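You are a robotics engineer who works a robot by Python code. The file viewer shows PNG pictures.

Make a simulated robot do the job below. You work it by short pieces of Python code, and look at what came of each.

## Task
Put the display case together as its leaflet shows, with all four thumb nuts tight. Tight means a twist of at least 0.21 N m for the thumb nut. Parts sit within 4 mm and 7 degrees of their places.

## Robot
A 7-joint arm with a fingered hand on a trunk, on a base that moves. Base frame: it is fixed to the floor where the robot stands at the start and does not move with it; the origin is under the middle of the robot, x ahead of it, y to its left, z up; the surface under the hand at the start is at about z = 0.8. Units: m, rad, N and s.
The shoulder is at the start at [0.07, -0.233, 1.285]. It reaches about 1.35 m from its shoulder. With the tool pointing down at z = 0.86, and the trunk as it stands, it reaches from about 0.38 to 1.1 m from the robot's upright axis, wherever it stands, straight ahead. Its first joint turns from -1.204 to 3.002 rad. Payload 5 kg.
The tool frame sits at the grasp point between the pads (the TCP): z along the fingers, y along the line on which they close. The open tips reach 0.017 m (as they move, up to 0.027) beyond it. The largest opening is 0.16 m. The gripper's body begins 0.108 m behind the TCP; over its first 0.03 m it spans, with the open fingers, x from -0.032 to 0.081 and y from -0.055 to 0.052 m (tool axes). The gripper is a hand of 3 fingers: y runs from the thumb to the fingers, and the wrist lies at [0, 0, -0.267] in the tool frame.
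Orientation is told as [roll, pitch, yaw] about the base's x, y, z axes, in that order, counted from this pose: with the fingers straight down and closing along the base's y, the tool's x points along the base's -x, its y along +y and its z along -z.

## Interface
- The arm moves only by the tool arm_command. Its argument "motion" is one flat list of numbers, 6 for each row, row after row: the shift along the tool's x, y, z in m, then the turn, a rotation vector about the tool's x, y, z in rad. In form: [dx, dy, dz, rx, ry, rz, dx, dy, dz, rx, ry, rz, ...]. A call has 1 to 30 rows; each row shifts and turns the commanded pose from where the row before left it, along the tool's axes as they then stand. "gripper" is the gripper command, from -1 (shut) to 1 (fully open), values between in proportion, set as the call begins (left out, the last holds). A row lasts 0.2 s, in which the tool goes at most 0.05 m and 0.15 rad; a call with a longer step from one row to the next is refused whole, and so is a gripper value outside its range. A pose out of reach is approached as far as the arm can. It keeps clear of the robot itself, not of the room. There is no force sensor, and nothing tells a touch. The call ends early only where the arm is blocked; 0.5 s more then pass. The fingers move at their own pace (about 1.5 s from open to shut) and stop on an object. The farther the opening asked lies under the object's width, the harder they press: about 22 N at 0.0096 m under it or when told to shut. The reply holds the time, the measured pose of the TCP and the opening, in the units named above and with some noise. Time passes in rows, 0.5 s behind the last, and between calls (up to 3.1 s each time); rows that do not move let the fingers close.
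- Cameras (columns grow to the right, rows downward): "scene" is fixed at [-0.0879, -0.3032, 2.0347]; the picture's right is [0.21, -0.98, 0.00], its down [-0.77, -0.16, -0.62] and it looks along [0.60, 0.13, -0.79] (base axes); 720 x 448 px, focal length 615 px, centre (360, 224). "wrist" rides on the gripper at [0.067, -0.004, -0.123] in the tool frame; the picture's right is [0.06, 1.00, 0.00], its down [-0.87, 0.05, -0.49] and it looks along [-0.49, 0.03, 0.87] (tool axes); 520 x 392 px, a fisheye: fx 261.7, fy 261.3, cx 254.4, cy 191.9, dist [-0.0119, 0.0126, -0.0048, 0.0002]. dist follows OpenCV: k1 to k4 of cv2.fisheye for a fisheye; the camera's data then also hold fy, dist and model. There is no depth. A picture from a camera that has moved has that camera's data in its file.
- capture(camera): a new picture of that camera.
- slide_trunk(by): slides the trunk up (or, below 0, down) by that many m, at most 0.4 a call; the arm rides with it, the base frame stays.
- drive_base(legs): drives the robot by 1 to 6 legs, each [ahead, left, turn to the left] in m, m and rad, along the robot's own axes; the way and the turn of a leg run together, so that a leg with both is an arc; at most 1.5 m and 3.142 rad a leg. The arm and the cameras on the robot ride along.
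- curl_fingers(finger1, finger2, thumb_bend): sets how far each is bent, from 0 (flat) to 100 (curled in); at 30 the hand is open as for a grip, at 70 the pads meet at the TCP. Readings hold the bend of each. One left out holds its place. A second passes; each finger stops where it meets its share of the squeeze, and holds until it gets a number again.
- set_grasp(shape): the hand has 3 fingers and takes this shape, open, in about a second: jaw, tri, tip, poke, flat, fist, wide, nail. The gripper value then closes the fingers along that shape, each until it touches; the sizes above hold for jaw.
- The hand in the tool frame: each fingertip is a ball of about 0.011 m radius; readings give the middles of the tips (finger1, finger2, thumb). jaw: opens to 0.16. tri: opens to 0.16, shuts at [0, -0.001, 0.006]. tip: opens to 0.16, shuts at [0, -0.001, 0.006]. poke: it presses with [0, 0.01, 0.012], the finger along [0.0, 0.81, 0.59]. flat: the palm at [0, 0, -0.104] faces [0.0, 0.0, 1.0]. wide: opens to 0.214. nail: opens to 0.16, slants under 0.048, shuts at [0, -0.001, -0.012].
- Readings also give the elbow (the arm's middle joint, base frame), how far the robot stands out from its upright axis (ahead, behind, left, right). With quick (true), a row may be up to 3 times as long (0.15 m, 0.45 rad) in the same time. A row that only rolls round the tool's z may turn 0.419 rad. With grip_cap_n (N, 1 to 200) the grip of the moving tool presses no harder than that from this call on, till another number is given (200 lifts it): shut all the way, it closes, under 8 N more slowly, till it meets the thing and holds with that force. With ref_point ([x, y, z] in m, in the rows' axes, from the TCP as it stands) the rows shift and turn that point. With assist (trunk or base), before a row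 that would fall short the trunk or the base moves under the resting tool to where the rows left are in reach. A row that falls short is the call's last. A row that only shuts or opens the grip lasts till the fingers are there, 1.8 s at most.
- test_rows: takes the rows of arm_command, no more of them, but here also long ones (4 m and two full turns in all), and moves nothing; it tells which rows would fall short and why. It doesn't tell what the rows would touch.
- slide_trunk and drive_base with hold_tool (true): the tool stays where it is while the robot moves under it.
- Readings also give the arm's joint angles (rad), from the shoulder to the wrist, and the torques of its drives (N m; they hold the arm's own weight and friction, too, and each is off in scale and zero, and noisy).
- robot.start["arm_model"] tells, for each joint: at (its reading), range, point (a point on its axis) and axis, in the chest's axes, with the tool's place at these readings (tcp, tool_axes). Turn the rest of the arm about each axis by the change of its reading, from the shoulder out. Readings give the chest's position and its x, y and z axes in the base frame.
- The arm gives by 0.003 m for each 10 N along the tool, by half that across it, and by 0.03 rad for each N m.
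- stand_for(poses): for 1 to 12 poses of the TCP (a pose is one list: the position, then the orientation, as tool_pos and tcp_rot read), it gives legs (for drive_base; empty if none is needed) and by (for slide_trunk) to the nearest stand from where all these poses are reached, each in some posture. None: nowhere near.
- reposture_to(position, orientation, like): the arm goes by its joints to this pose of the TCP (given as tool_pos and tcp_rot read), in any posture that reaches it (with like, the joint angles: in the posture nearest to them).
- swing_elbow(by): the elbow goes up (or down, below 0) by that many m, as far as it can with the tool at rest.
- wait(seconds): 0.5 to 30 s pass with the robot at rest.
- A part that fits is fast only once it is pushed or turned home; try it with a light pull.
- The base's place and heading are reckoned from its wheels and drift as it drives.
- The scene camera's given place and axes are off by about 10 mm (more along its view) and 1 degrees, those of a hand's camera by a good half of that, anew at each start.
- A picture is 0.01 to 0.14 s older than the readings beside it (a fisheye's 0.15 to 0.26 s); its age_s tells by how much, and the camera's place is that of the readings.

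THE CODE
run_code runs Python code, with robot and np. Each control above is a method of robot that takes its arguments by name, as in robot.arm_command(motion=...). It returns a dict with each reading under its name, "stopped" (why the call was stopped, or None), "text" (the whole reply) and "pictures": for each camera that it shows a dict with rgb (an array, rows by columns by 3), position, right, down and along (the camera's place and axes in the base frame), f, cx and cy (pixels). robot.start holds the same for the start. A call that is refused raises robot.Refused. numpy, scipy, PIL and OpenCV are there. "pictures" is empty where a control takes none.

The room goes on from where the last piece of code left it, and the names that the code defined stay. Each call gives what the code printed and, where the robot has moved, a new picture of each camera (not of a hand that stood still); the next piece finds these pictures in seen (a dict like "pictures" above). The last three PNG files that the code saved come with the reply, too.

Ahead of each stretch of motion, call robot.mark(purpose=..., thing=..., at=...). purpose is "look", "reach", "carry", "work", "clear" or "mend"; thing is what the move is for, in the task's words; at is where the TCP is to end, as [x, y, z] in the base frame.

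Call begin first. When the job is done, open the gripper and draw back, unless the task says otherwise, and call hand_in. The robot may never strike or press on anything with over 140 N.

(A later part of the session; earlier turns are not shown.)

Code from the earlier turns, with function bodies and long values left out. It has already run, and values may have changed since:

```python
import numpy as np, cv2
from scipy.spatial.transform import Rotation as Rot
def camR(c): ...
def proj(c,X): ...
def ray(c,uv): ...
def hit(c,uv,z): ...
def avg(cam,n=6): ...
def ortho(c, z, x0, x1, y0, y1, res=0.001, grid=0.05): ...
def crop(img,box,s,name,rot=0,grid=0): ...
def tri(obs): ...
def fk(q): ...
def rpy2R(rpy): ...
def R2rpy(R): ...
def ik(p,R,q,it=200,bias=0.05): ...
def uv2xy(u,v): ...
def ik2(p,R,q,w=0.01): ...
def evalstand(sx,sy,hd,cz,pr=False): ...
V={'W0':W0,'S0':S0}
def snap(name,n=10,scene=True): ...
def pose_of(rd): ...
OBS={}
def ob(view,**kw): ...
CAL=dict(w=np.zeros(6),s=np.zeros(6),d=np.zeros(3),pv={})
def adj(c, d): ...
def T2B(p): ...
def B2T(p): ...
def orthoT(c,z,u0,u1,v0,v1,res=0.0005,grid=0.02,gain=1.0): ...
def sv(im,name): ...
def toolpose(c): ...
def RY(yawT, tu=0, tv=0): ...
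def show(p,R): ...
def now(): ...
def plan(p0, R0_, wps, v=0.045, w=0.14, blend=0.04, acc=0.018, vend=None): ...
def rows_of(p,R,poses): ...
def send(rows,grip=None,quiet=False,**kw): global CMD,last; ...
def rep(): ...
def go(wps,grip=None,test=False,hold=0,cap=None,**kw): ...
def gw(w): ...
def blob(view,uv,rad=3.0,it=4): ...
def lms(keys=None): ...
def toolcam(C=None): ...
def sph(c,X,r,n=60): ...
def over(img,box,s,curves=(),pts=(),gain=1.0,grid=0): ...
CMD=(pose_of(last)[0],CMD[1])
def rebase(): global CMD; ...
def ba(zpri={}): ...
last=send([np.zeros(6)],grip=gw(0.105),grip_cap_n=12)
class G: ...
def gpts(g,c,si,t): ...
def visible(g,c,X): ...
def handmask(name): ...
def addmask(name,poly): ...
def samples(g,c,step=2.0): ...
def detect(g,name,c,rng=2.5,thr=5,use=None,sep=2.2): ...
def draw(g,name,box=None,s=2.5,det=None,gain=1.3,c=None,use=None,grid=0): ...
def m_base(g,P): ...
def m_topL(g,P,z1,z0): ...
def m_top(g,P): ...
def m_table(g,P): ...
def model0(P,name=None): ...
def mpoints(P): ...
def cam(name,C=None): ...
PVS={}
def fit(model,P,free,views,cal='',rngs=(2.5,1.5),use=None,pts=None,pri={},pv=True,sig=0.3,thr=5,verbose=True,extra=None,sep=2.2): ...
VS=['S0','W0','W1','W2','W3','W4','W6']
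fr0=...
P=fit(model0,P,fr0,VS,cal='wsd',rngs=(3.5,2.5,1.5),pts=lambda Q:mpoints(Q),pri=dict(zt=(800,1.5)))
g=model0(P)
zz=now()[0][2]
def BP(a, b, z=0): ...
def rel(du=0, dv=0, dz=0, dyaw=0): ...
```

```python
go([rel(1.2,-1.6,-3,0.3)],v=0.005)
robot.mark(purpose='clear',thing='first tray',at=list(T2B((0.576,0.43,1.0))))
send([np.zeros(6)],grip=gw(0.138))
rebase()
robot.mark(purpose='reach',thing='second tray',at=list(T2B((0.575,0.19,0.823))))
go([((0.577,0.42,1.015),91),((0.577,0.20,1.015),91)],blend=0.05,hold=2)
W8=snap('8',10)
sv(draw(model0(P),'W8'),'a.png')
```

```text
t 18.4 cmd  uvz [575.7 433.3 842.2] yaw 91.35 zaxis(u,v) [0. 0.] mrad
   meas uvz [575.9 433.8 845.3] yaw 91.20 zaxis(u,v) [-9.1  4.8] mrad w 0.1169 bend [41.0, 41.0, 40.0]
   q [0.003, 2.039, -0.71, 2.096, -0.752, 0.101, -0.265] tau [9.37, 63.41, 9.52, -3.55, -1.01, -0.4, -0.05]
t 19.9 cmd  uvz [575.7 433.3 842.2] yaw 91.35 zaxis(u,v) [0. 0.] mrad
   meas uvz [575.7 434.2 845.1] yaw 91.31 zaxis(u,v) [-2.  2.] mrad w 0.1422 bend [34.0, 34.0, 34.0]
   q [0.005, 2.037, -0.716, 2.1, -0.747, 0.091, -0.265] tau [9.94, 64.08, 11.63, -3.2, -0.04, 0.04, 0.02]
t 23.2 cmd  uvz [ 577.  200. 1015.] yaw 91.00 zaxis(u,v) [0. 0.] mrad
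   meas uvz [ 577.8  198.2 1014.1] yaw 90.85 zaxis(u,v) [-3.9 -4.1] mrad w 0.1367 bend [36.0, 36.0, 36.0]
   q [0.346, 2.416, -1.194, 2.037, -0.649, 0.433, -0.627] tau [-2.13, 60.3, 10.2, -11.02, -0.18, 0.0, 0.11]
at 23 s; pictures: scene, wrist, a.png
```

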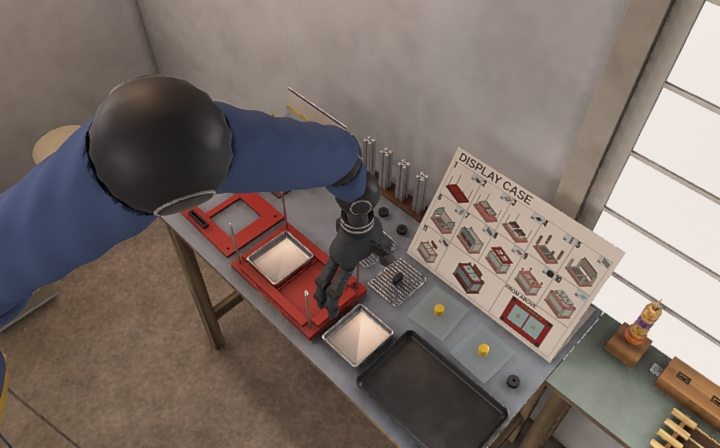

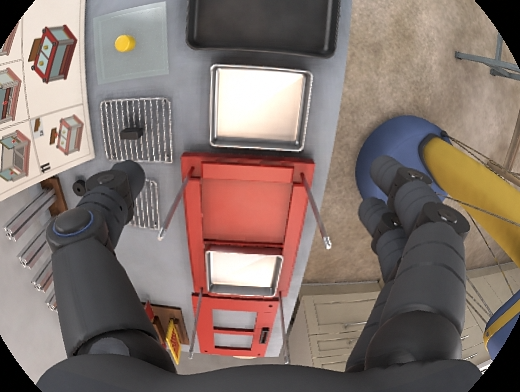

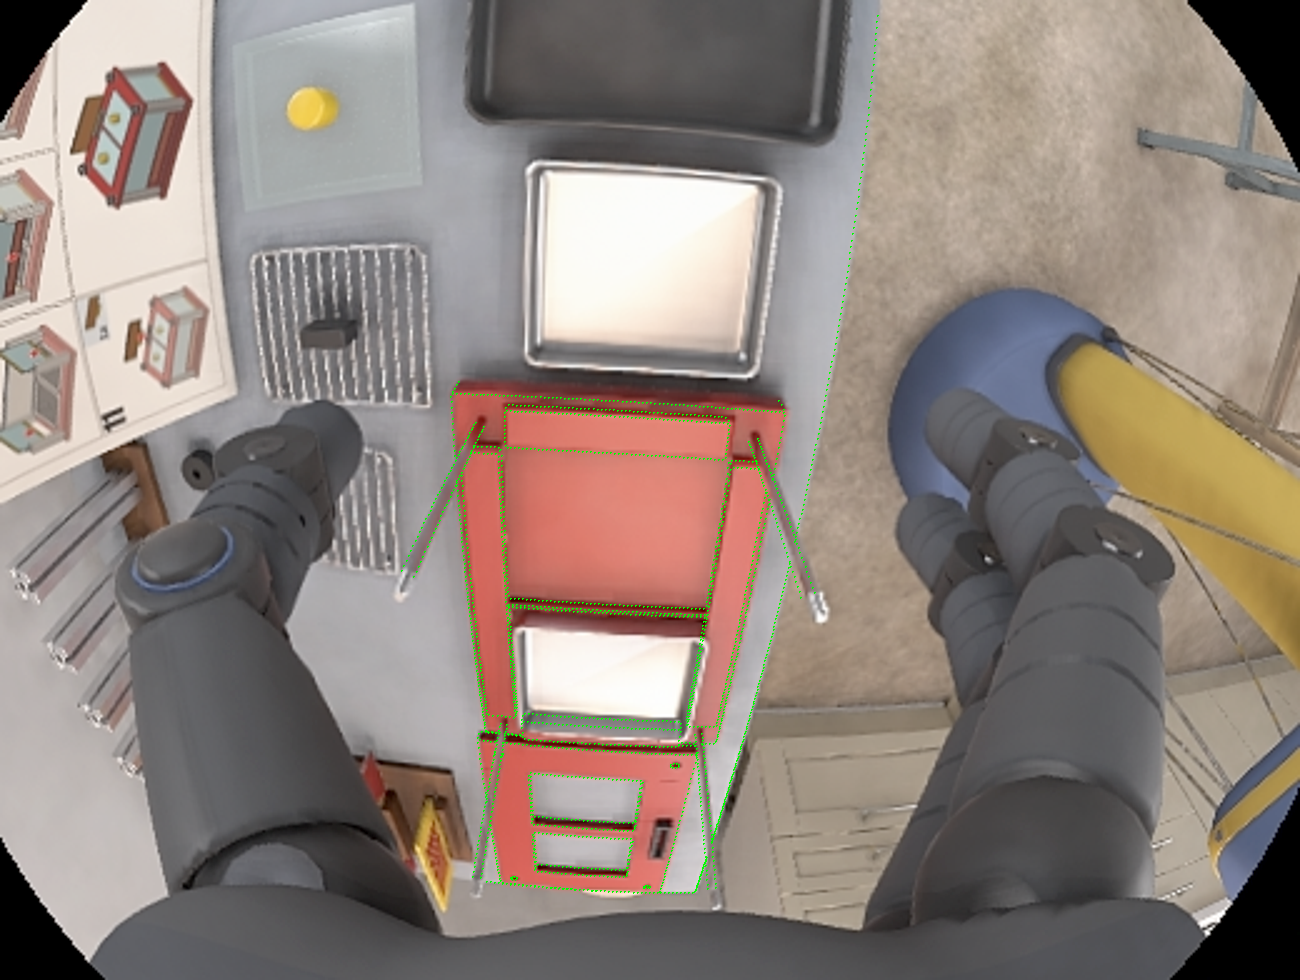

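```python
addmask('W7',[(146,130),(365,145),(335,288),(160,280)]); addmask('W8',[(203,243),(286,248),(280,300),(203,297)])
PVS['W7']=(.001,.002)
VS=['S0','W0','W1','W2','W3','W4','W6','W7','W8']
P=fit(model0,P,fr0,VS,cal='wsdk',rngs=(2.5,1.5),pts=lambda Q:mpoints(Q),pri=dict(zt=(800,1.5),ra=(75,0.15),rb=(125,0.15)))
def mark_rect(im,u1,v1,res,cu,cv,hu,hv,yaw,col=(0,255,255)):
    Rz=Rot.from_euler('z',yaw,degrees=True).as_matrix()[:2,:2]; q=np.array([[hu,hv],[hu,-hv],[-hu,-hv],[-hu,hv]])@Rz.T+[cu,cv]
    cv2.polylines(im,[(np.c_[(v1*1e3-q[:,1]),(u1*1e3-q[:,0])]/(res*1e3)*16).astype(np.int32)],True,col,1,cv2.LINE_AA,4); return im
a=[mark_rect(orthoT(cam(v),0.8425,0.50,0.66,0.38,0.54,0.0003,0.01),0.66,0.54,0.0003,*(BP(0,57.5)[:2]*1e3),61,53,P['byaw']) for v in('S8','W8')]
b=[orthoT(cam(v),0.8225,0.50,0.66,0.11,0.27,0.0003,0.01) for v in('S8','W8')]
sv(np.vstack([np.hstack(a),np.hstack(b)]),'a.png')
```

```text
bu 577.28(1.71), bv 399.58(2.62), byaw 0.99(0.14), bA 91.24(0.12), bB 141.54(0.19), zb 820.74(1.41), zr 828.94(1.41), zd 826.50(1.56), ai 64.10(0.09), ao 86.13(0.12), bi 114.21(0.15), bo 135.85(0.19), bl 109.67(0.17), al 59.74(0.15), dw 1.05(0.12), ra 75.00(0.08), rb 124.98(0.12), rr 2.64(0.03), zrod 972.34(1.67), tu 585.23(1.87), tv 711.42(2.62), tyaw -0.14(0.15), tA 91.91(0.12), tB 141.89(0.18), tz 809.65(1.41), tz0 800.21(1.41), wa 50.08(0.10), wb0 8.72(0.10), wb1 100.19(0.16), hr 3.99(0.06), tabu 449.10(2.09), tabv 872.53(2.76), tabyaw 0.99(0.14), zt 799.74(1.40)
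  w [-0.65 -1.3  -9.46  2.93  5.52 -5.13] +- [1.7 2.3 1.9 1.9 2.  2.3]
  s [ -7.23 -12.48  10.75  15.6    4.58  -9.84] +- [3.8 3.5 5.  2.  2.1 2.2]
  d [2.43 9.03 6.85] +- [2.8 3.  2.3]
  k [ 3.11  0.64 -3.15 -1.21 -0.06] +- [1.3 1.7 1.8 0.9 2.9]
   S0 n 783 med 0.15 in 0.94 
   W0 n 566 med 0.14 in 0.90 [ 0.   0.  -0.  -0.3 -0.9 -0.5]
   W1 n 689 med 0.11 in 0.92 [ 0.3  1.5 -0.8 -0.8 -0.2  1.3]
   W2 n 952 med 0.12 in 0.96 [-2.8 -0.2  0.3 -0.5  2.1 -0.2]
   W3 n 1029 med 0.10 in 0.90 [-1.5  2.1 -3.2  1.6  3.7  1.7]
   W4 n 679 med 0.10 in 0.88 [ 0.1 -1.2  0.9 -0.4 -0.5  0.6]
   W6 n 816 med 0.12 in 0.90 [ 0.8  0.2  0.1  0.8 -0.6 -1.5]
   W7 n 1193 med 0.14 in 0.87 [-0.2 -0.1 -1.3 -0.2 -0.1  0.7]
   W8 n 896 med 0.14 in 0.91 [-0.2  0.1  0.3 -0.2  0.2  0.2]
at 23 s; pictures: a.png
```

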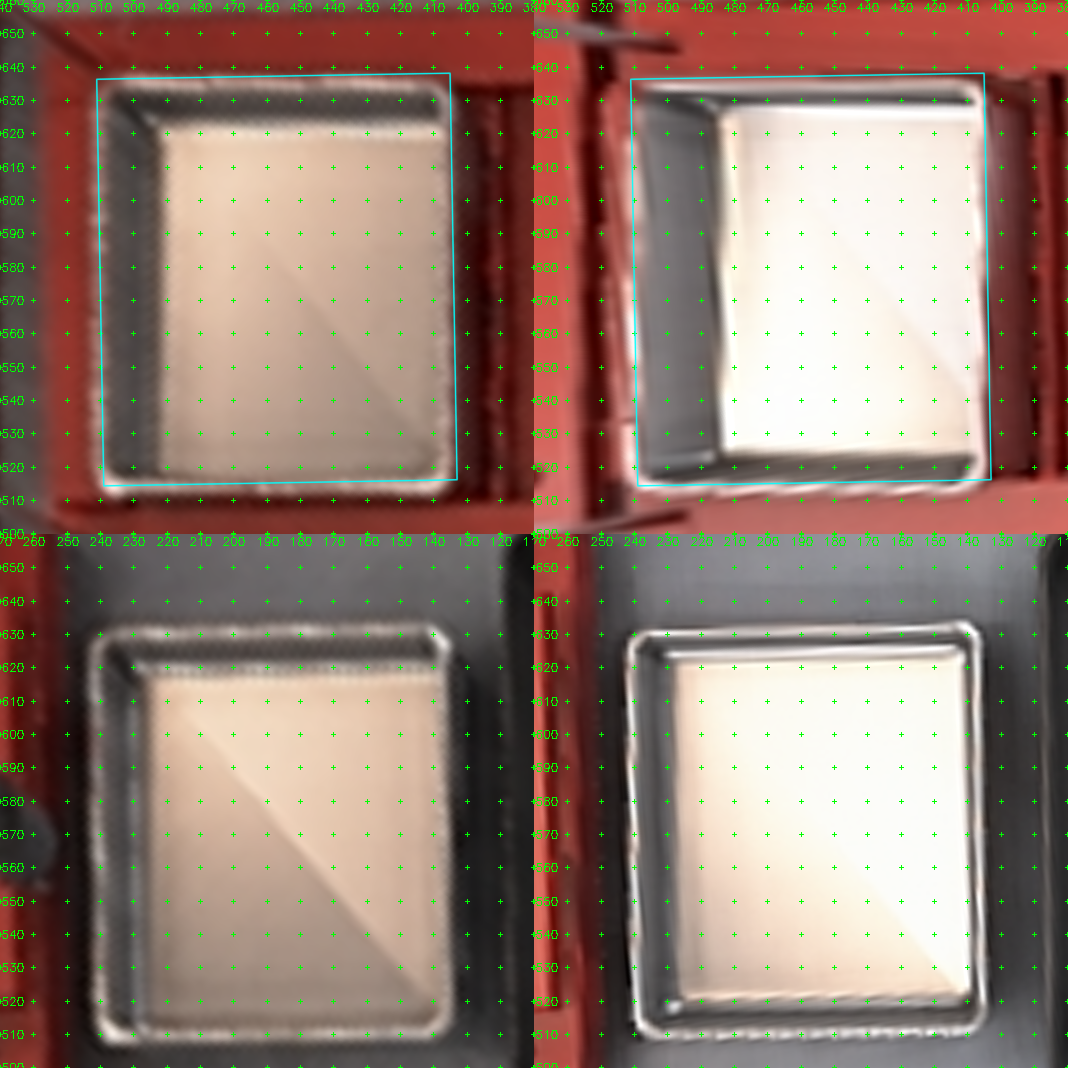

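```python
rebase()
go([((0.571,0.188,0.853),90.9)],hold=2)
W9=snap('9',8); print(show(*now()))
sv(np.hstack([orthoT(cam(v),0.8225,0.50,0.66,0.11,0.27,0.0003,0.01) for v in('S9','W9')]),'a.png')
```

```text
t 24.9 cmd  uvz [571. 188. 853.] yaw 90.90 zaxis(u,v) [0. 0.] mrad
   meas uvz [573.  189.5 852.3] yaw 90.85 zaxis(u,v) [-3.9 -4.1] mrad w 0.1367 bend [36.0, 36.0, 36.0]
   q [0.346, 2.185, -1.347, 1.995, -0.543, 0.213, -0.632] tau [-0.98, 66.91, 9.38, -5.17, 0.02, -0.04, 0.09]
uvz [570.8 191.3 850.9] yaw 90.86 zaxis(u,v) [-1.8 -3.7] mrad
at 25 s; pictures: scene, wrist, a.png
```

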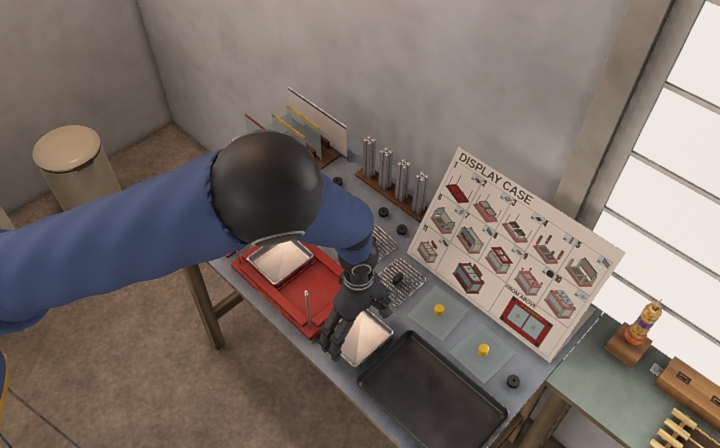

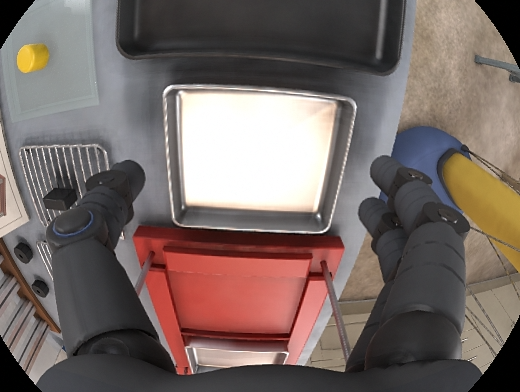

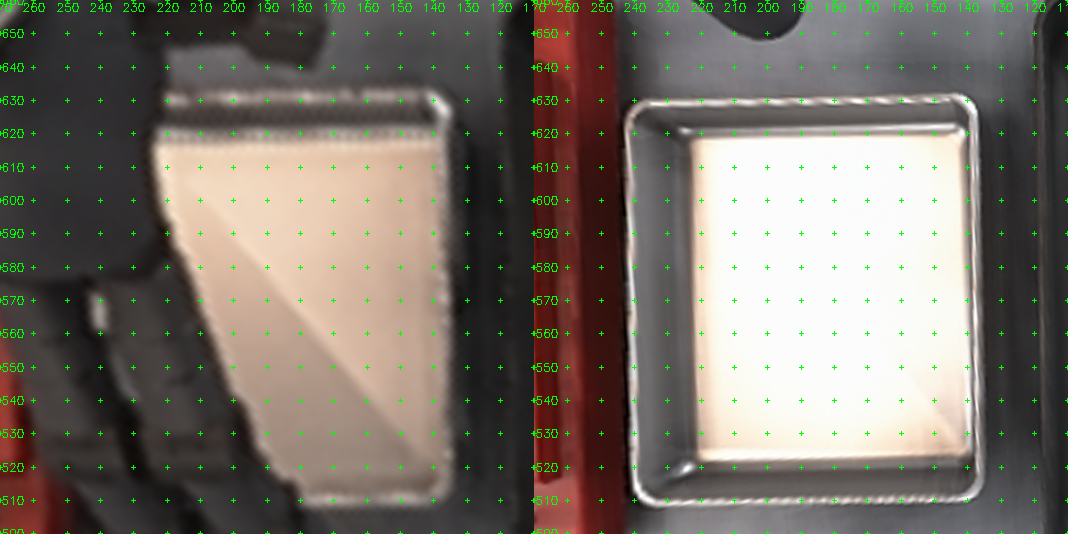

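```python
rebase()
go([((0.571,0.189,0.8235),90.9)],v=0.015)
send([np.zeros(6)],grip=gw(0.105),grip_cap_n=12); zg=0.5*(now()[0][2]+last['tool_pos'][2]); print(zg)
assert 0.112<last['gripper_width']<0.124
rebase()
robot.mark(purpose='carry',thing='second tray',at=list(T2B((0.578,0.342,0.846))))
go([((0.573,0.19,1.025),91),((0.578,0.342,1.025),91),((0.578,0.342,0.875),91)],blend=0.04,hold=2)
W10=snap('10',8); print(show(*now()))
```

```text
t 26.0 cmd  uvz [571.  189.  823.5] yaw 90.90 zaxis(u,v) [0. 0.] mrad
   meas uvz [570.4 189.6 823.9] yaw 90.85 zaxis(u,v) [-3.9 -4.1] mrad w 0.1367 bend [36.0, 36.0, 36.0]
   q [0.344, 2.145, -1.374, 1.979, -0.522, 0.183, -0.635] tau [-0.03, 68.28, 8.57, -5.47, 0.03, 0.01, 0.09]
t 27.2 cmd  uvz [571.  189.  823.5] yaw 90.90 zaxis(u,v) [0. 0.] mrad
   meas uvz [570.4 189.8 824. ] yaw 90.85 zaxis(u,v) [-1.9 -4. ] mrad w 0.1198 bend [41.0, 41.0, 40.0]
   q [0.344, 2.145, -1.374, 1.979, -0.52, 0.182, -0.635] tau [-1.05, 67.05, 9.03, -6.07, -0.15, -0.03, 0.01]
0.8250115240535729
t 30.5 cmd  uvz [578. 342. 875.] yaw 91.00 zaxis(u,v) [0. 0.] mrad
   meas uvz [577.5 342.4 874.2] yaw 90.85 zaxis(u,v) [-3.9 -4.1] mrad w 0.1188 bend [41.0, 41.0, 40.0]
   q [0.176, 2.142, -0.976, 2.093, -0.672, 0.164, -0.389] tau [6.66, 65.52, 11.0, -4.91, -0.03, 0.11, -0.03]
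uvz [576.5 342.8 873.8] yaw 90.81 zaxis(u,v) [-1.6 -3.8] mrad
at 30 s; pictures: scene, wrist
```

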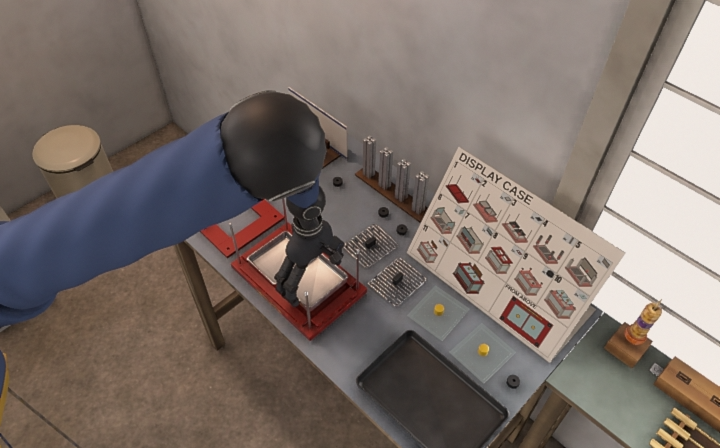

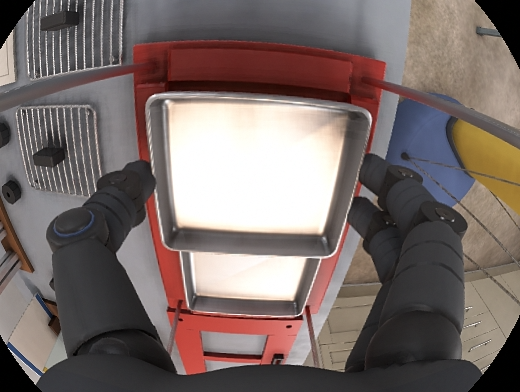

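```python
addmask('W9',[(183,342),(292,348),(290,372),(185,372)]); addmask('W10',[(142,88),(376,105),(345,255),(322,260),(305,320),(184,316),(178,255),(160,250)])
def loc(name,model=None,**kw):
    # locate one view against the known model
    fit(model or model0,P,[],[name],rngs=kw.pop('rngs',(3,1.5)),**kw)
def truepose(name):
    c=cam(name); c0=toolcam(); Rc=camR(c); R=Rc.T@camR(c0); return c['position']-R@c0['position'],R
loc('W9'); loc('W10')
for v in ('W6','W7','W8','W9','W10'):
    t=truepose(v); print(v,'fit ',show(*t)); print('   cam ',show(*toolpose(V[v]))); print('   read',show(*pose_of(V[v]['rd'])))
z=0.8225+truepose('W10')[0][2]-0.824
sv(mark_rect(orthoT(cam('W10'),z,0.50,0.66,0.26,0.42,0.0002,0.01),0.66,0.42,0.0002,*(BP(0,-57.5)[:2]*1e3),61,53,P['byaw']),'a.png'); print(BP(0,-57.5))
```

```text
W9 n 1014 med 0.22 in 0.82 [-0.8 -0.9 -0.8 -0.  -0.9  1.1]

   W10 n 1128 med 0.20 in 0.80 [-1.3 -0.8 -0.2  0.5 -0.9  0.9]
W6 fit  uvz [575.1 429.  885.9] yaw 90.68 zaxis(u,v) [-1.5 -3.9] mrad
   cam  uvz [575.8 428.9 885.9] yaw 90.62 zaxis(u,v) [-2.7 -3.2] mrad
   read uvz [576.  428.3 885.7] yaw 90.85 zaxis(u,v) [-5.  -3.1] mrad
W7 fit  uvz [575.1 434.9 849.1] yaw 90.69 zaxis(u,v) [-4.6 -3.4] mrad
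   cam  uvz [574.7 435.6 848. ] yaw 90.72 zaxis(u,v) [-4.3 -3.5] mrad
   read uvz [575.3 435.6 847.8] yaw 90.85 zaxis(u,v) [-7.  -3.1] mrad
W8 fit  uvz [ 576.8  198.9 1014. ] yaw 90.77 zaxis(u,v) [-1.3 -3.9] mrad
   cam  uvz [ 576.6  198.6 1014.2] yaw 90.77 zaxis(u,v) [-1.  -4.1] mrad
   read uvz [ 577.8  198.2 1014.1] yaw 90.85 zaxis(u,v) [-3.9 -4.1] mrad
W9 fit  uvz [571.8 190.2 851.2] yaw 90.78 zaxis(u,v) [-1.5 -3.6] mrad
   cam  uvz [570.8 191.3 850.9] yaw 90.86 zaxis(u,v) [-1.8 -3.7] mrad
   read uvz [573.  189.5 852.3] yaw 90.85 zaxis(u,v) [-3.9 -4.1] mrad
W10 fit  uvz [578.  342.1 873.5] yaw 90.74 zaxis(u,v) [-1.2 -4.3] mrad
   cam  uvz [576.5 342.8 873.8] yaw 90.81 zaxis(u,v) [-1.6 -3.8] mrad
   read uvz [577.5 342.4 874.2] yaw 90.85 zaxis(u,v) [-3.9 -4.1] mrad
[0.57826681 0.34208908 0.        ]
at 30 s; pictures: a.png
```

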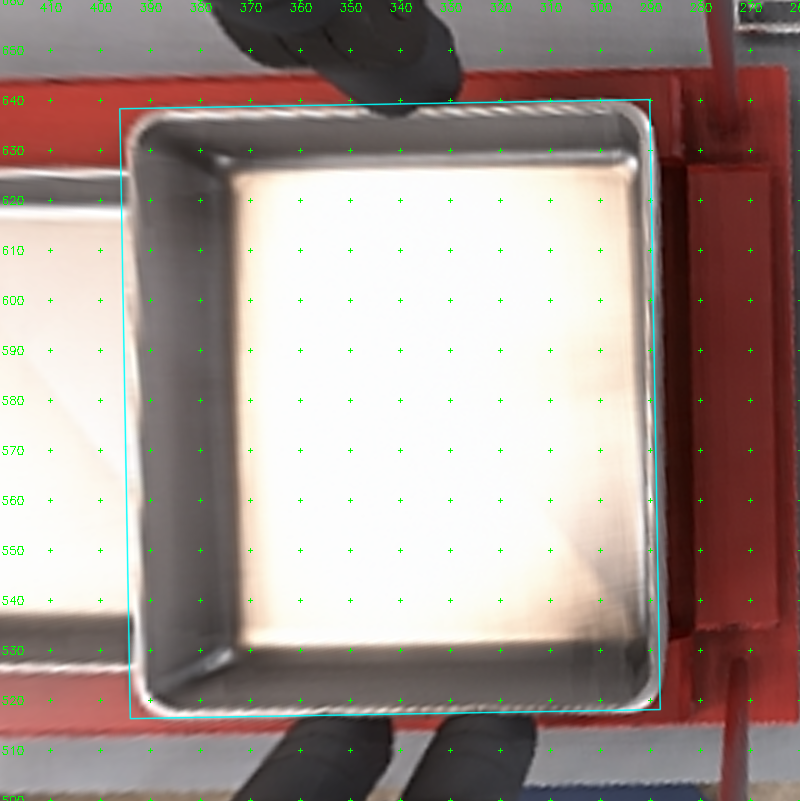

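```python
go([rel(0.2,0.8,-20,0),rel(0.2,0.8,-29.0,0)],v=[0.02,0.008],blend=0.004)
robot.mark(purpose='clear',thing='second tray',at=list(T2B((0.578,0.342,0.91))))
send([np.zeros(6)],grip=gw(0.136))
go([rel(0,0,65)],hold=1)
sv(np.hstack([orthoT(cam(v),0.807,0.68,0.85,0.15,0.42,0.0004,0.02) for v in('S1','W10')]),'a.png')
sv(np.vstack([np.hstack([over(V['W10']['rgb'],(10,0,130,100),5,gain=1.6,grid=10),over(V['W10']['rgb'],(0,100,120,200),5,gain=1.6,grid=10)]),np.hstack([over(V['W6']['rgb'],(0,10,120,110),5,gain=1.6,grid=10),over(V['W8']['rgb'],(80,80,200,180),5,gain=1.6,grid=10)])]),'b.png')
```

```text
t 31.4 cmd  uvz [578.2 342.8 846. ] yaw 91.00 zaxis(u,v) [0. 0.] mrad
   meas uvz [579.3 341.9 846.4] yaw 90.80 zaxis(u,v) [-6.9 -4.1] mrad w 0.1188 bend [41.0, 41.0, 40.0]
   q [0.161, 2.096, -0.983, 2.072, -0.665, 0.134, -0.398] tau [5.34, 62.55, 10.38, -2.68, 0.15, 0.14, 0.03]
t 32.9 cmd  uvz [578.2 342.8 846. ] yaw 91.00 zaxis(u,v) [0. 0.] mrad
   meas uvz [579.1 342.9 845.8] yaw 90.68 zaxis(u,v) [-4. -4.] mrad w 0.1378 bend [36.0, 36.0, 35.0]
   q [0.161, 2.096, -0.984, 2.075, -0.663, 0.127, -0.396] tau [5.88, 67.58, 11.29, -4.48, -0.14, 0.02, 0.03]
t 34.3 cmd  uvz [578.2 342.8 911. ] yaw 91.00 zaxis(u,v) [0. 0.] mrad
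   meas uvz [579.7 342.4 910.1] yaw 90.68 zaxis(u,v) [-2. -4.] mrad w 0.1361 bend [36.0, 36.0, 36.0]
   q [0.199, 2.196, -0.958, 2.107, -0.693, 0.215, -0.386] tau [5.77, 63.6, 11.54, -5.89, -0.16, 0.04, 0.12]
at 34 s; pictures: scene, wrist, a.png, b.png
```

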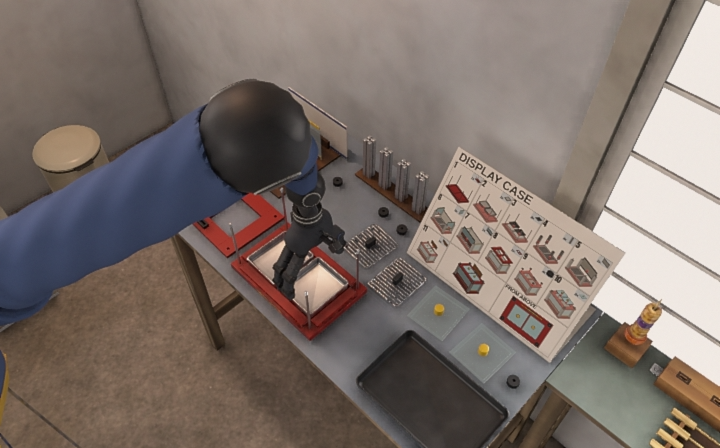

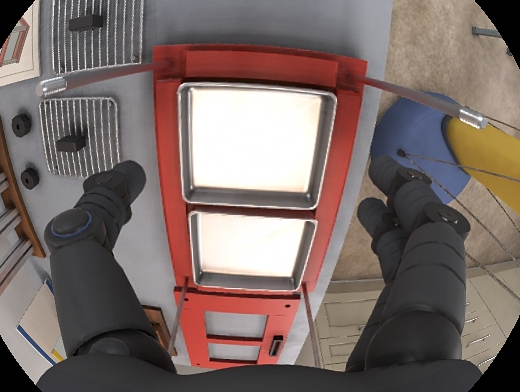

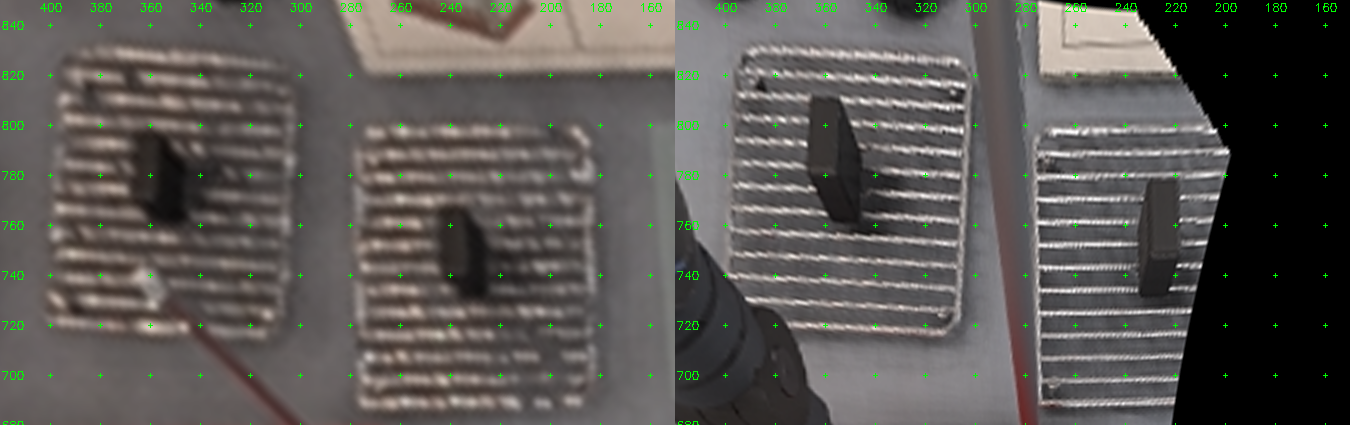

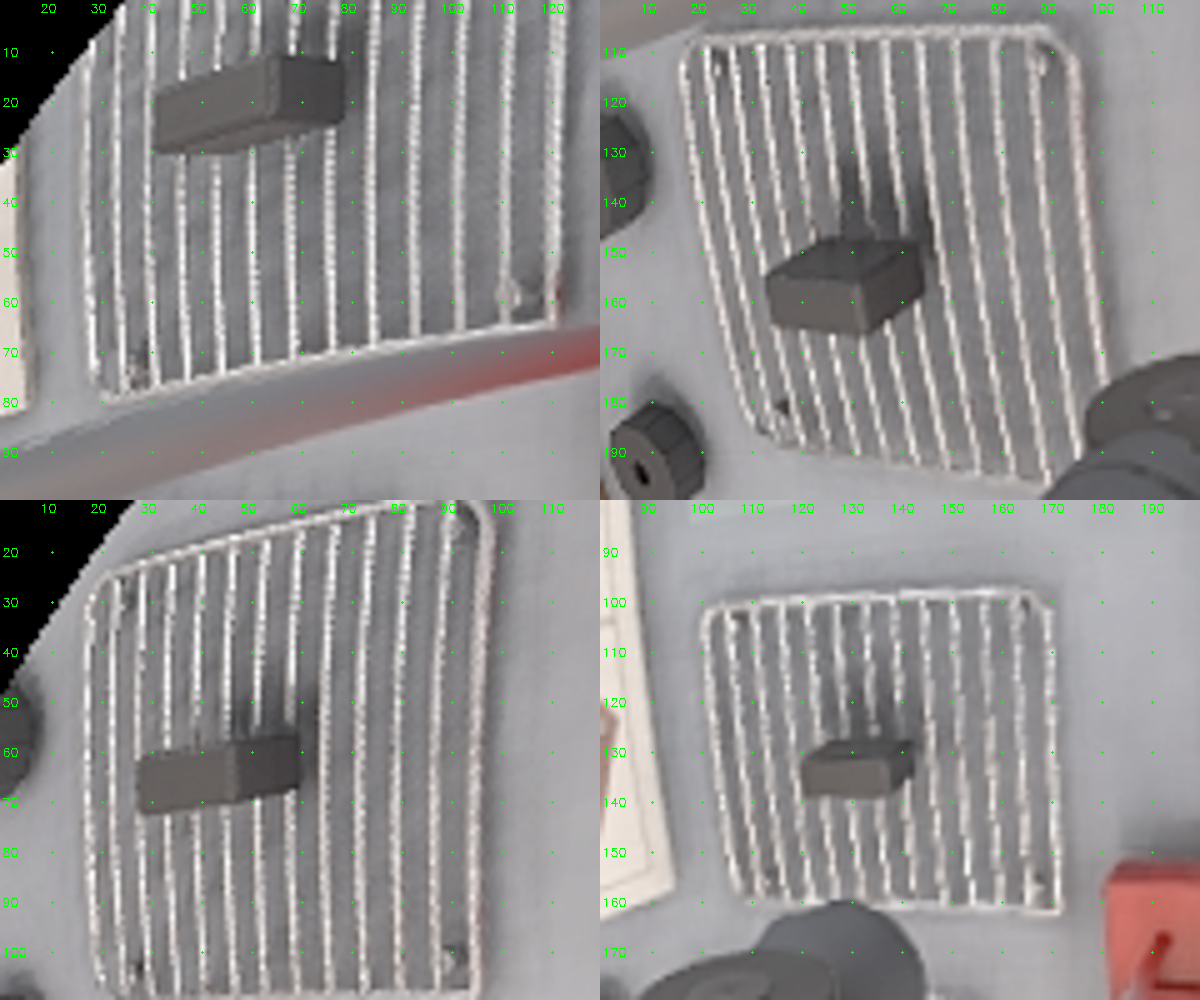

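```python
W11=snap('11',12)
addmask('W11',[(174,80),(340,90),(325,210),(305,293),(190,291),(182,205)])
loc('W11')
P.update(gAu=773,gAv=351.5,gAyaw=-3.5,gBu=744,gBv=231,gByaw=0,hA=15,hB=6,hz0=809,hz1=829,gz=807,gU=54.5,gV=45.5)
def m_grille(g,P,k):
    g.fr(P[k+'u'],P[k+'v'],P.get(k+'z',0),P[k+'yaw']); g.cub(-P['hA'],P['hA'],-P['hB'],P['hB'],P['hz0'],P['hz1'],'handle',bot=False)
def mg(P):
    g=G(); m_grille(g,P,'gA'); m_grille(g,P,'gB'); return g.done()
for v in('W6','W8','W10','W11'): V[v]['mask0']=handmask(v); V[v]['mask']=np.zeros_like(V[v]['mask'])
def mgp(P):
    d={}
    for k in('gA','gB'):
        g=G().fr(P[k+'u'],P[k+'v'],0,P[k+'yaw'])
        for n,(s,t) in dict(FL=(-1,1),BL=(1,1),BR=(1,-1),FR=(-1,-1)).items(): d[k+n]=g.X((s*P['hA'],t*P['hB'],P['hz1']))
    return d
ob('W10',gABL=(34.2,165),gAFL=(52,167),gAFR=(51.3,156.7),gABR=(32.5,156),gBFR=(64,10.5),gBFL=(64.2,22.5),gBBL=(41,29.5))
ob('W6',gABL=(27.5,72.5),gAFL=(46.5,70),gAFR=(46,58.3),gABR=(26.8,62))
ob('W8',gBBL=(120.6,138.6),gBFL=(136.5,139),gBFR=(136,131.5),gBBR=(120,131.7))
fg=['gAu','gAv','gAyaw','gBu','gBv','gByaw','hA','hB','hz1']
P=fit(mg,P,fg,['W6','W8','W10','W11'],pv=False,rngs=(0,1.5),pts=mgp,thr=3)
for v in('W6','W8','W10','W11'): V[v]['mask']=V[v]['mask0']
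sv(np.hstack([draw(mg(P),'W11',(0,0,150,190),5),over(W11['rgb'],(445,95,500,140),10),][:1]),'a.png')
sv(np.hstack([over(W11['rgb'],(445,95,500,140),12,grid=10),over(W11['rgb'],(30,65,85,110),12,grid=10)]),'b.png')
sv(mark_rect(mark_rect(orthoT(cam('W11'),0.8425,0.50,0.66,0.27,0.53,0.0003,0.02),0.66,0.53,0.0003,*(BP(0,-57.5)[:2]*1e3),61,53,P['byaw']),0.66,0.53,0.0003,*(BP(0,57.5)[:2]*1e3),61,53,P['byaw']),'c.png')
```

```text
W11 n 1153 med 0.16 in 0.89 [ 0.2 -1.2 -0.9 -0.6 -1.1  0.1]
gAu 771.95(0.28), gAv 350.66(0.12), gAyaw -3.64(0.48), gBu 743.12(0.25), gBv 229.32(0.09), gByaw 0.91(0.51), hA 13.53(0.13), hB 5.22(0.06), hz1 829.41(0.26)
   W6 n 33 med 0.58 in 0.39 
   W8 n 29 med 0.40 in 0.55 
   W10 n 73 med 0.24 in 0.71 
   W11 n 61 med 0.26 in 0.72
at 34 s; pictures: a.png, b.png, c.png
```

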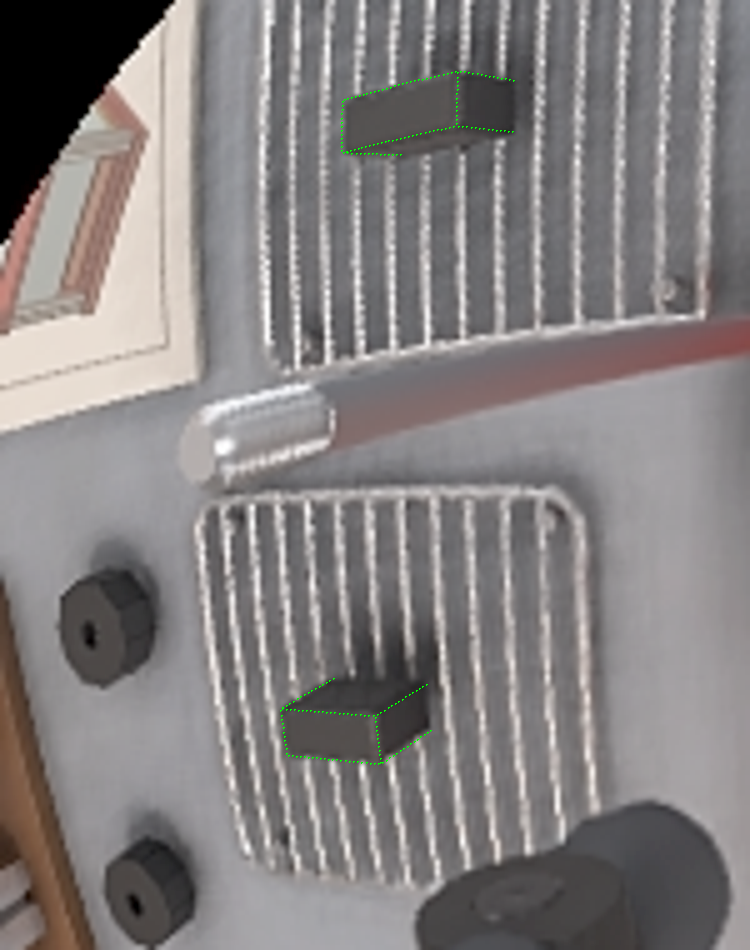

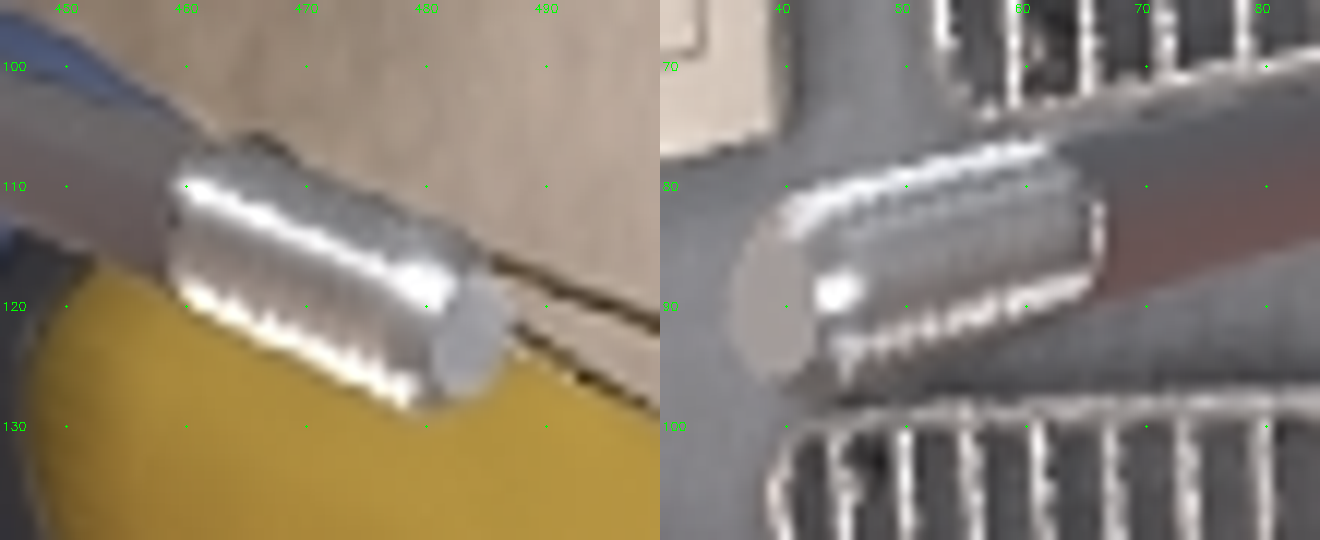

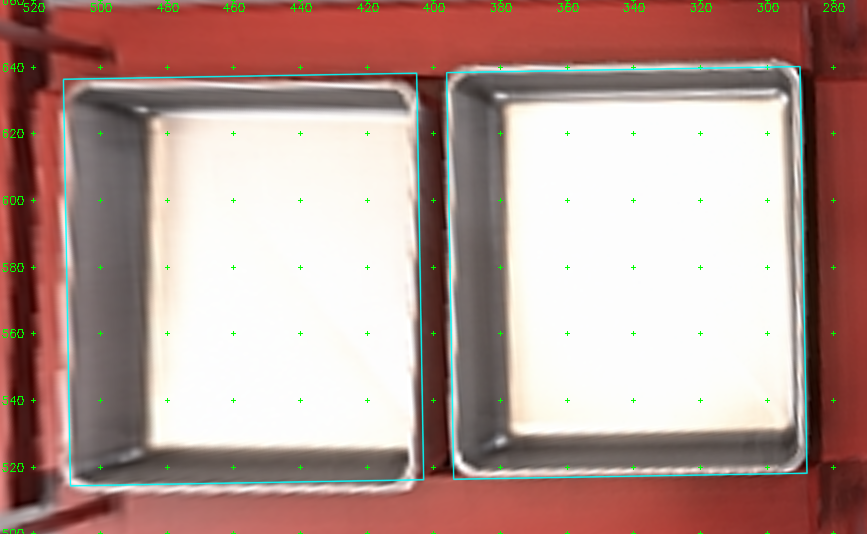

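```python
robot.mark(purpose='reach',thing='first grille',at=list(T2B((0.772,0.3507,0.828))))
last=robot.set_grasp(shape='tri'); print(last['fingertips'],last['gripper_width'],show(*pose_of(last)))
rebase()
go([((0.70,0.362,0.925),72),((0.772,0.3507,0.872),-3.6)],grip=gw(0.036),hold=2)
print(last['fingertips'],show(*now()))
W12=snap('12',10)
```

```text
[[0.0146, 0.0902, 0.0063], [-0.016, 0.0906, 0.0055], [0.0005, -0.0891, 0.0055]] 0.1593 uvz [579.6 342.5 910. ] yaw 90.68 zaxis(u,v) [-4. -4.] mrad
t 39.4 cmd  uvz [772.  350.7 872. ] yaw -3.60 zaxis(u,v) [0. 0.] mrad
   meas uvz [771.  348.9 872. ] yaw -3.57 zaxis(u,v) [-4.2 -3.7] mrad w 0.0367 bend [61.0, 61.0, 61.0]
   q [0.173, 1.857, -0.677, 1.58, -1.073, 0.271, 0.956] tau [11.85, 78.11, 15.99, -5.66, -0.03, 0.06, 0.14]
[[0.0153, 0.0279, 0.006], [-0.0152, 0.0281, 0.0058], [-0.0008, -0.0302, 0.0042]] uvz [770.4 348.  871. ] yaw -3.64 zaxis(u,v) [-5. -5.] mrad
at 39 s; pictures: scene, wrist
```

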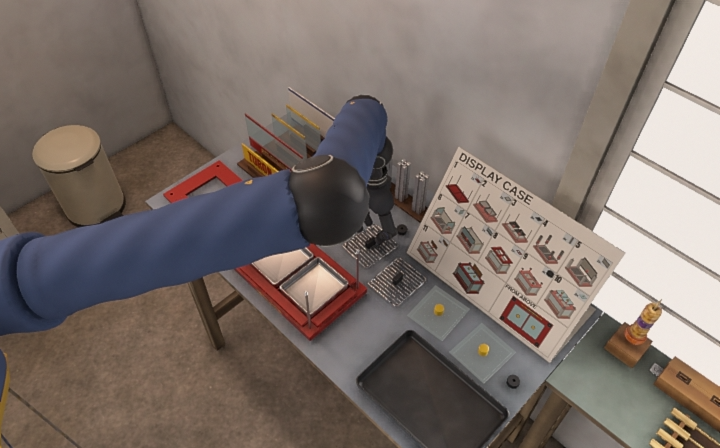

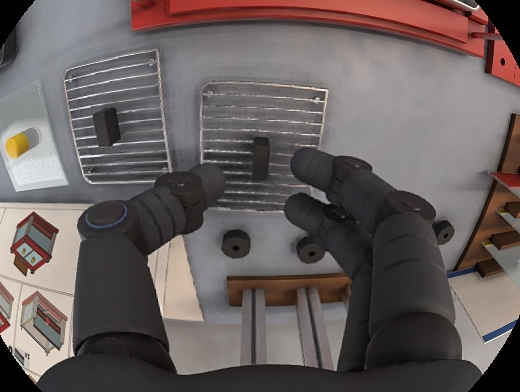

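```python
P.update(pH=13,ps=3,pz0=807,pz1=937,pbr=4,p1u=938,p1v=526,p2u=938,p2v=465,p3u=939,p3v=405,p4u=940,p4v=345,p1yaw=1,p2yaw=1,p3yaw=1,p4yaw=1,
         n1u=858,n1v=563,n2u=869,n2v=401,n3u=861,n3v=328,n4u=735,n4v=-118,nR=14,nz=816,nh=3)
def m_postL(g,P,z0,z1,tag='post'):
    H,s=P['pH'],P['ps']
    for a in(-1,1):
        for b in(-1,1):
            g.line((a*H,b*H,z0),(a*H,b*H,z1),tag+'V'); g.line((a*H,b*s,z0),(a*H,b*s,z1),tag+'S'); g.line((a*s,b*H,z0),(a*s,b*H,z1),tag+'S')
            for z,t in((z1,'T'),(z0,'B')): g.line((a*H,b*H,z),(a*H,b*s,z),tag+t); g.line((a*H,b*H,z),(a*s,b*H,z),tag+t)
            g.solid(a*s,a*H,b*s,b*H,z0,z1)
    g.solid(-6,6,-6,6,z0,z1-0.3); g.circ(0,0,z1,P['pbr'],'o'+tag+'bore',10)
def m_post(g,P,k):
    g.fr(P[k+'u'],P[k+'v'],0,P[k+'yaw']); m_postL(g,P,P['pz0'],P['pz1'])
def m_nut(g,P,k):
    g.fr(P[k+'u'],P[k+'v'],0,0); g.circ(0,0,P['nz'],P['nh'],'onuthole',8)
def model1(P):
    g=G(); m_base(g,P); m_top(g,P); m_table(g,P); m_grille(g,P,'gA'); m_grille(g,P,'gB')
    for i in '1234': m_nut(g,P,'n'+i)
    for i in '1234': m_post(g,P,'p'+i)
    return g.done()
def mp1(P):
    d=mpoints(P); d.update(mgp(P))
    for i in '1234': d['n'+i]=T2B(np.array([P['n'+i+'u'],P['n'+i+'v'],P['nz']])*1e-3); d['p'+i+'t']=T2B(np.array([P['p'+i+'u'],P['p'+i+'v'],P['pz1']])*1e-3)
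    return d
OBS['n1']['W4']=np.array([120.5,248.7]); OBS['n2'].pop('W4')
ob('W12',n3=blob('W12',(235.3,248),4),n2=blob('W12',(310.8,254),4),n1=blob('W12',(446,235),3)); ob('W11',n3=(17.7,126.5),n2=(26.5,180.3)); ob('S0',p4t=(421.6,175.6))
ob('W8',p4t=(10,233),p3t=(24.5,261.5),p2t=(37.5,285.5))
fp=['pz1','nz']+[a+i+b for a in'pn' for i in'1234' for b in'uv']
P=fit(model1,P,fp,['S0','W0','W1','W2','W3','W4','W8','W11','W12'],pv=False,rngs=(0,),pts=mp1)
g=model1(P); sv(draw(g,'W12'),'a.png'); sv(draw(g,'W2',(40,0,200,200),6),'b.png')
```

```text
pz1 936.63(0.78), nz 815.72(0.59), p1u 941.26(0.95), p1v 527.09(0.66), p2u 942.55(0.92), p2v 466.42(0.60), p3u 943.33(0.88), p3v 406.86(0.51), p4u 941.21(1.67), p4v 346.38(1.20), n1u 858.60(0.46), n1v 564.15(0.57), n2u 871.06(0.49), n2v 402.63(0.32), n3u 862.76(0.76), n3v 330.22(0.45), n4u 734.80(0.81), n4v -117.87(0.75)
   S0 n 0 med 0.00 in 0.00 
   W0 n 0 med 0.00 in 0.00 
   W1 n 0 med 0.00 in 0.00 
   W2 n 0 med 0.00 in 0.00 
   W3 n 0 med 0.00 in 0.00 
   W4 n 0 med 0.00 in 0.00 
   W8 n 0 med 0.00 in 0.00 
   W11 n 0 med 0.00 in 0.00 
   W12 n 0 med 0.00 in 0.00
at 39 s; pictures: a.png, b.png
```

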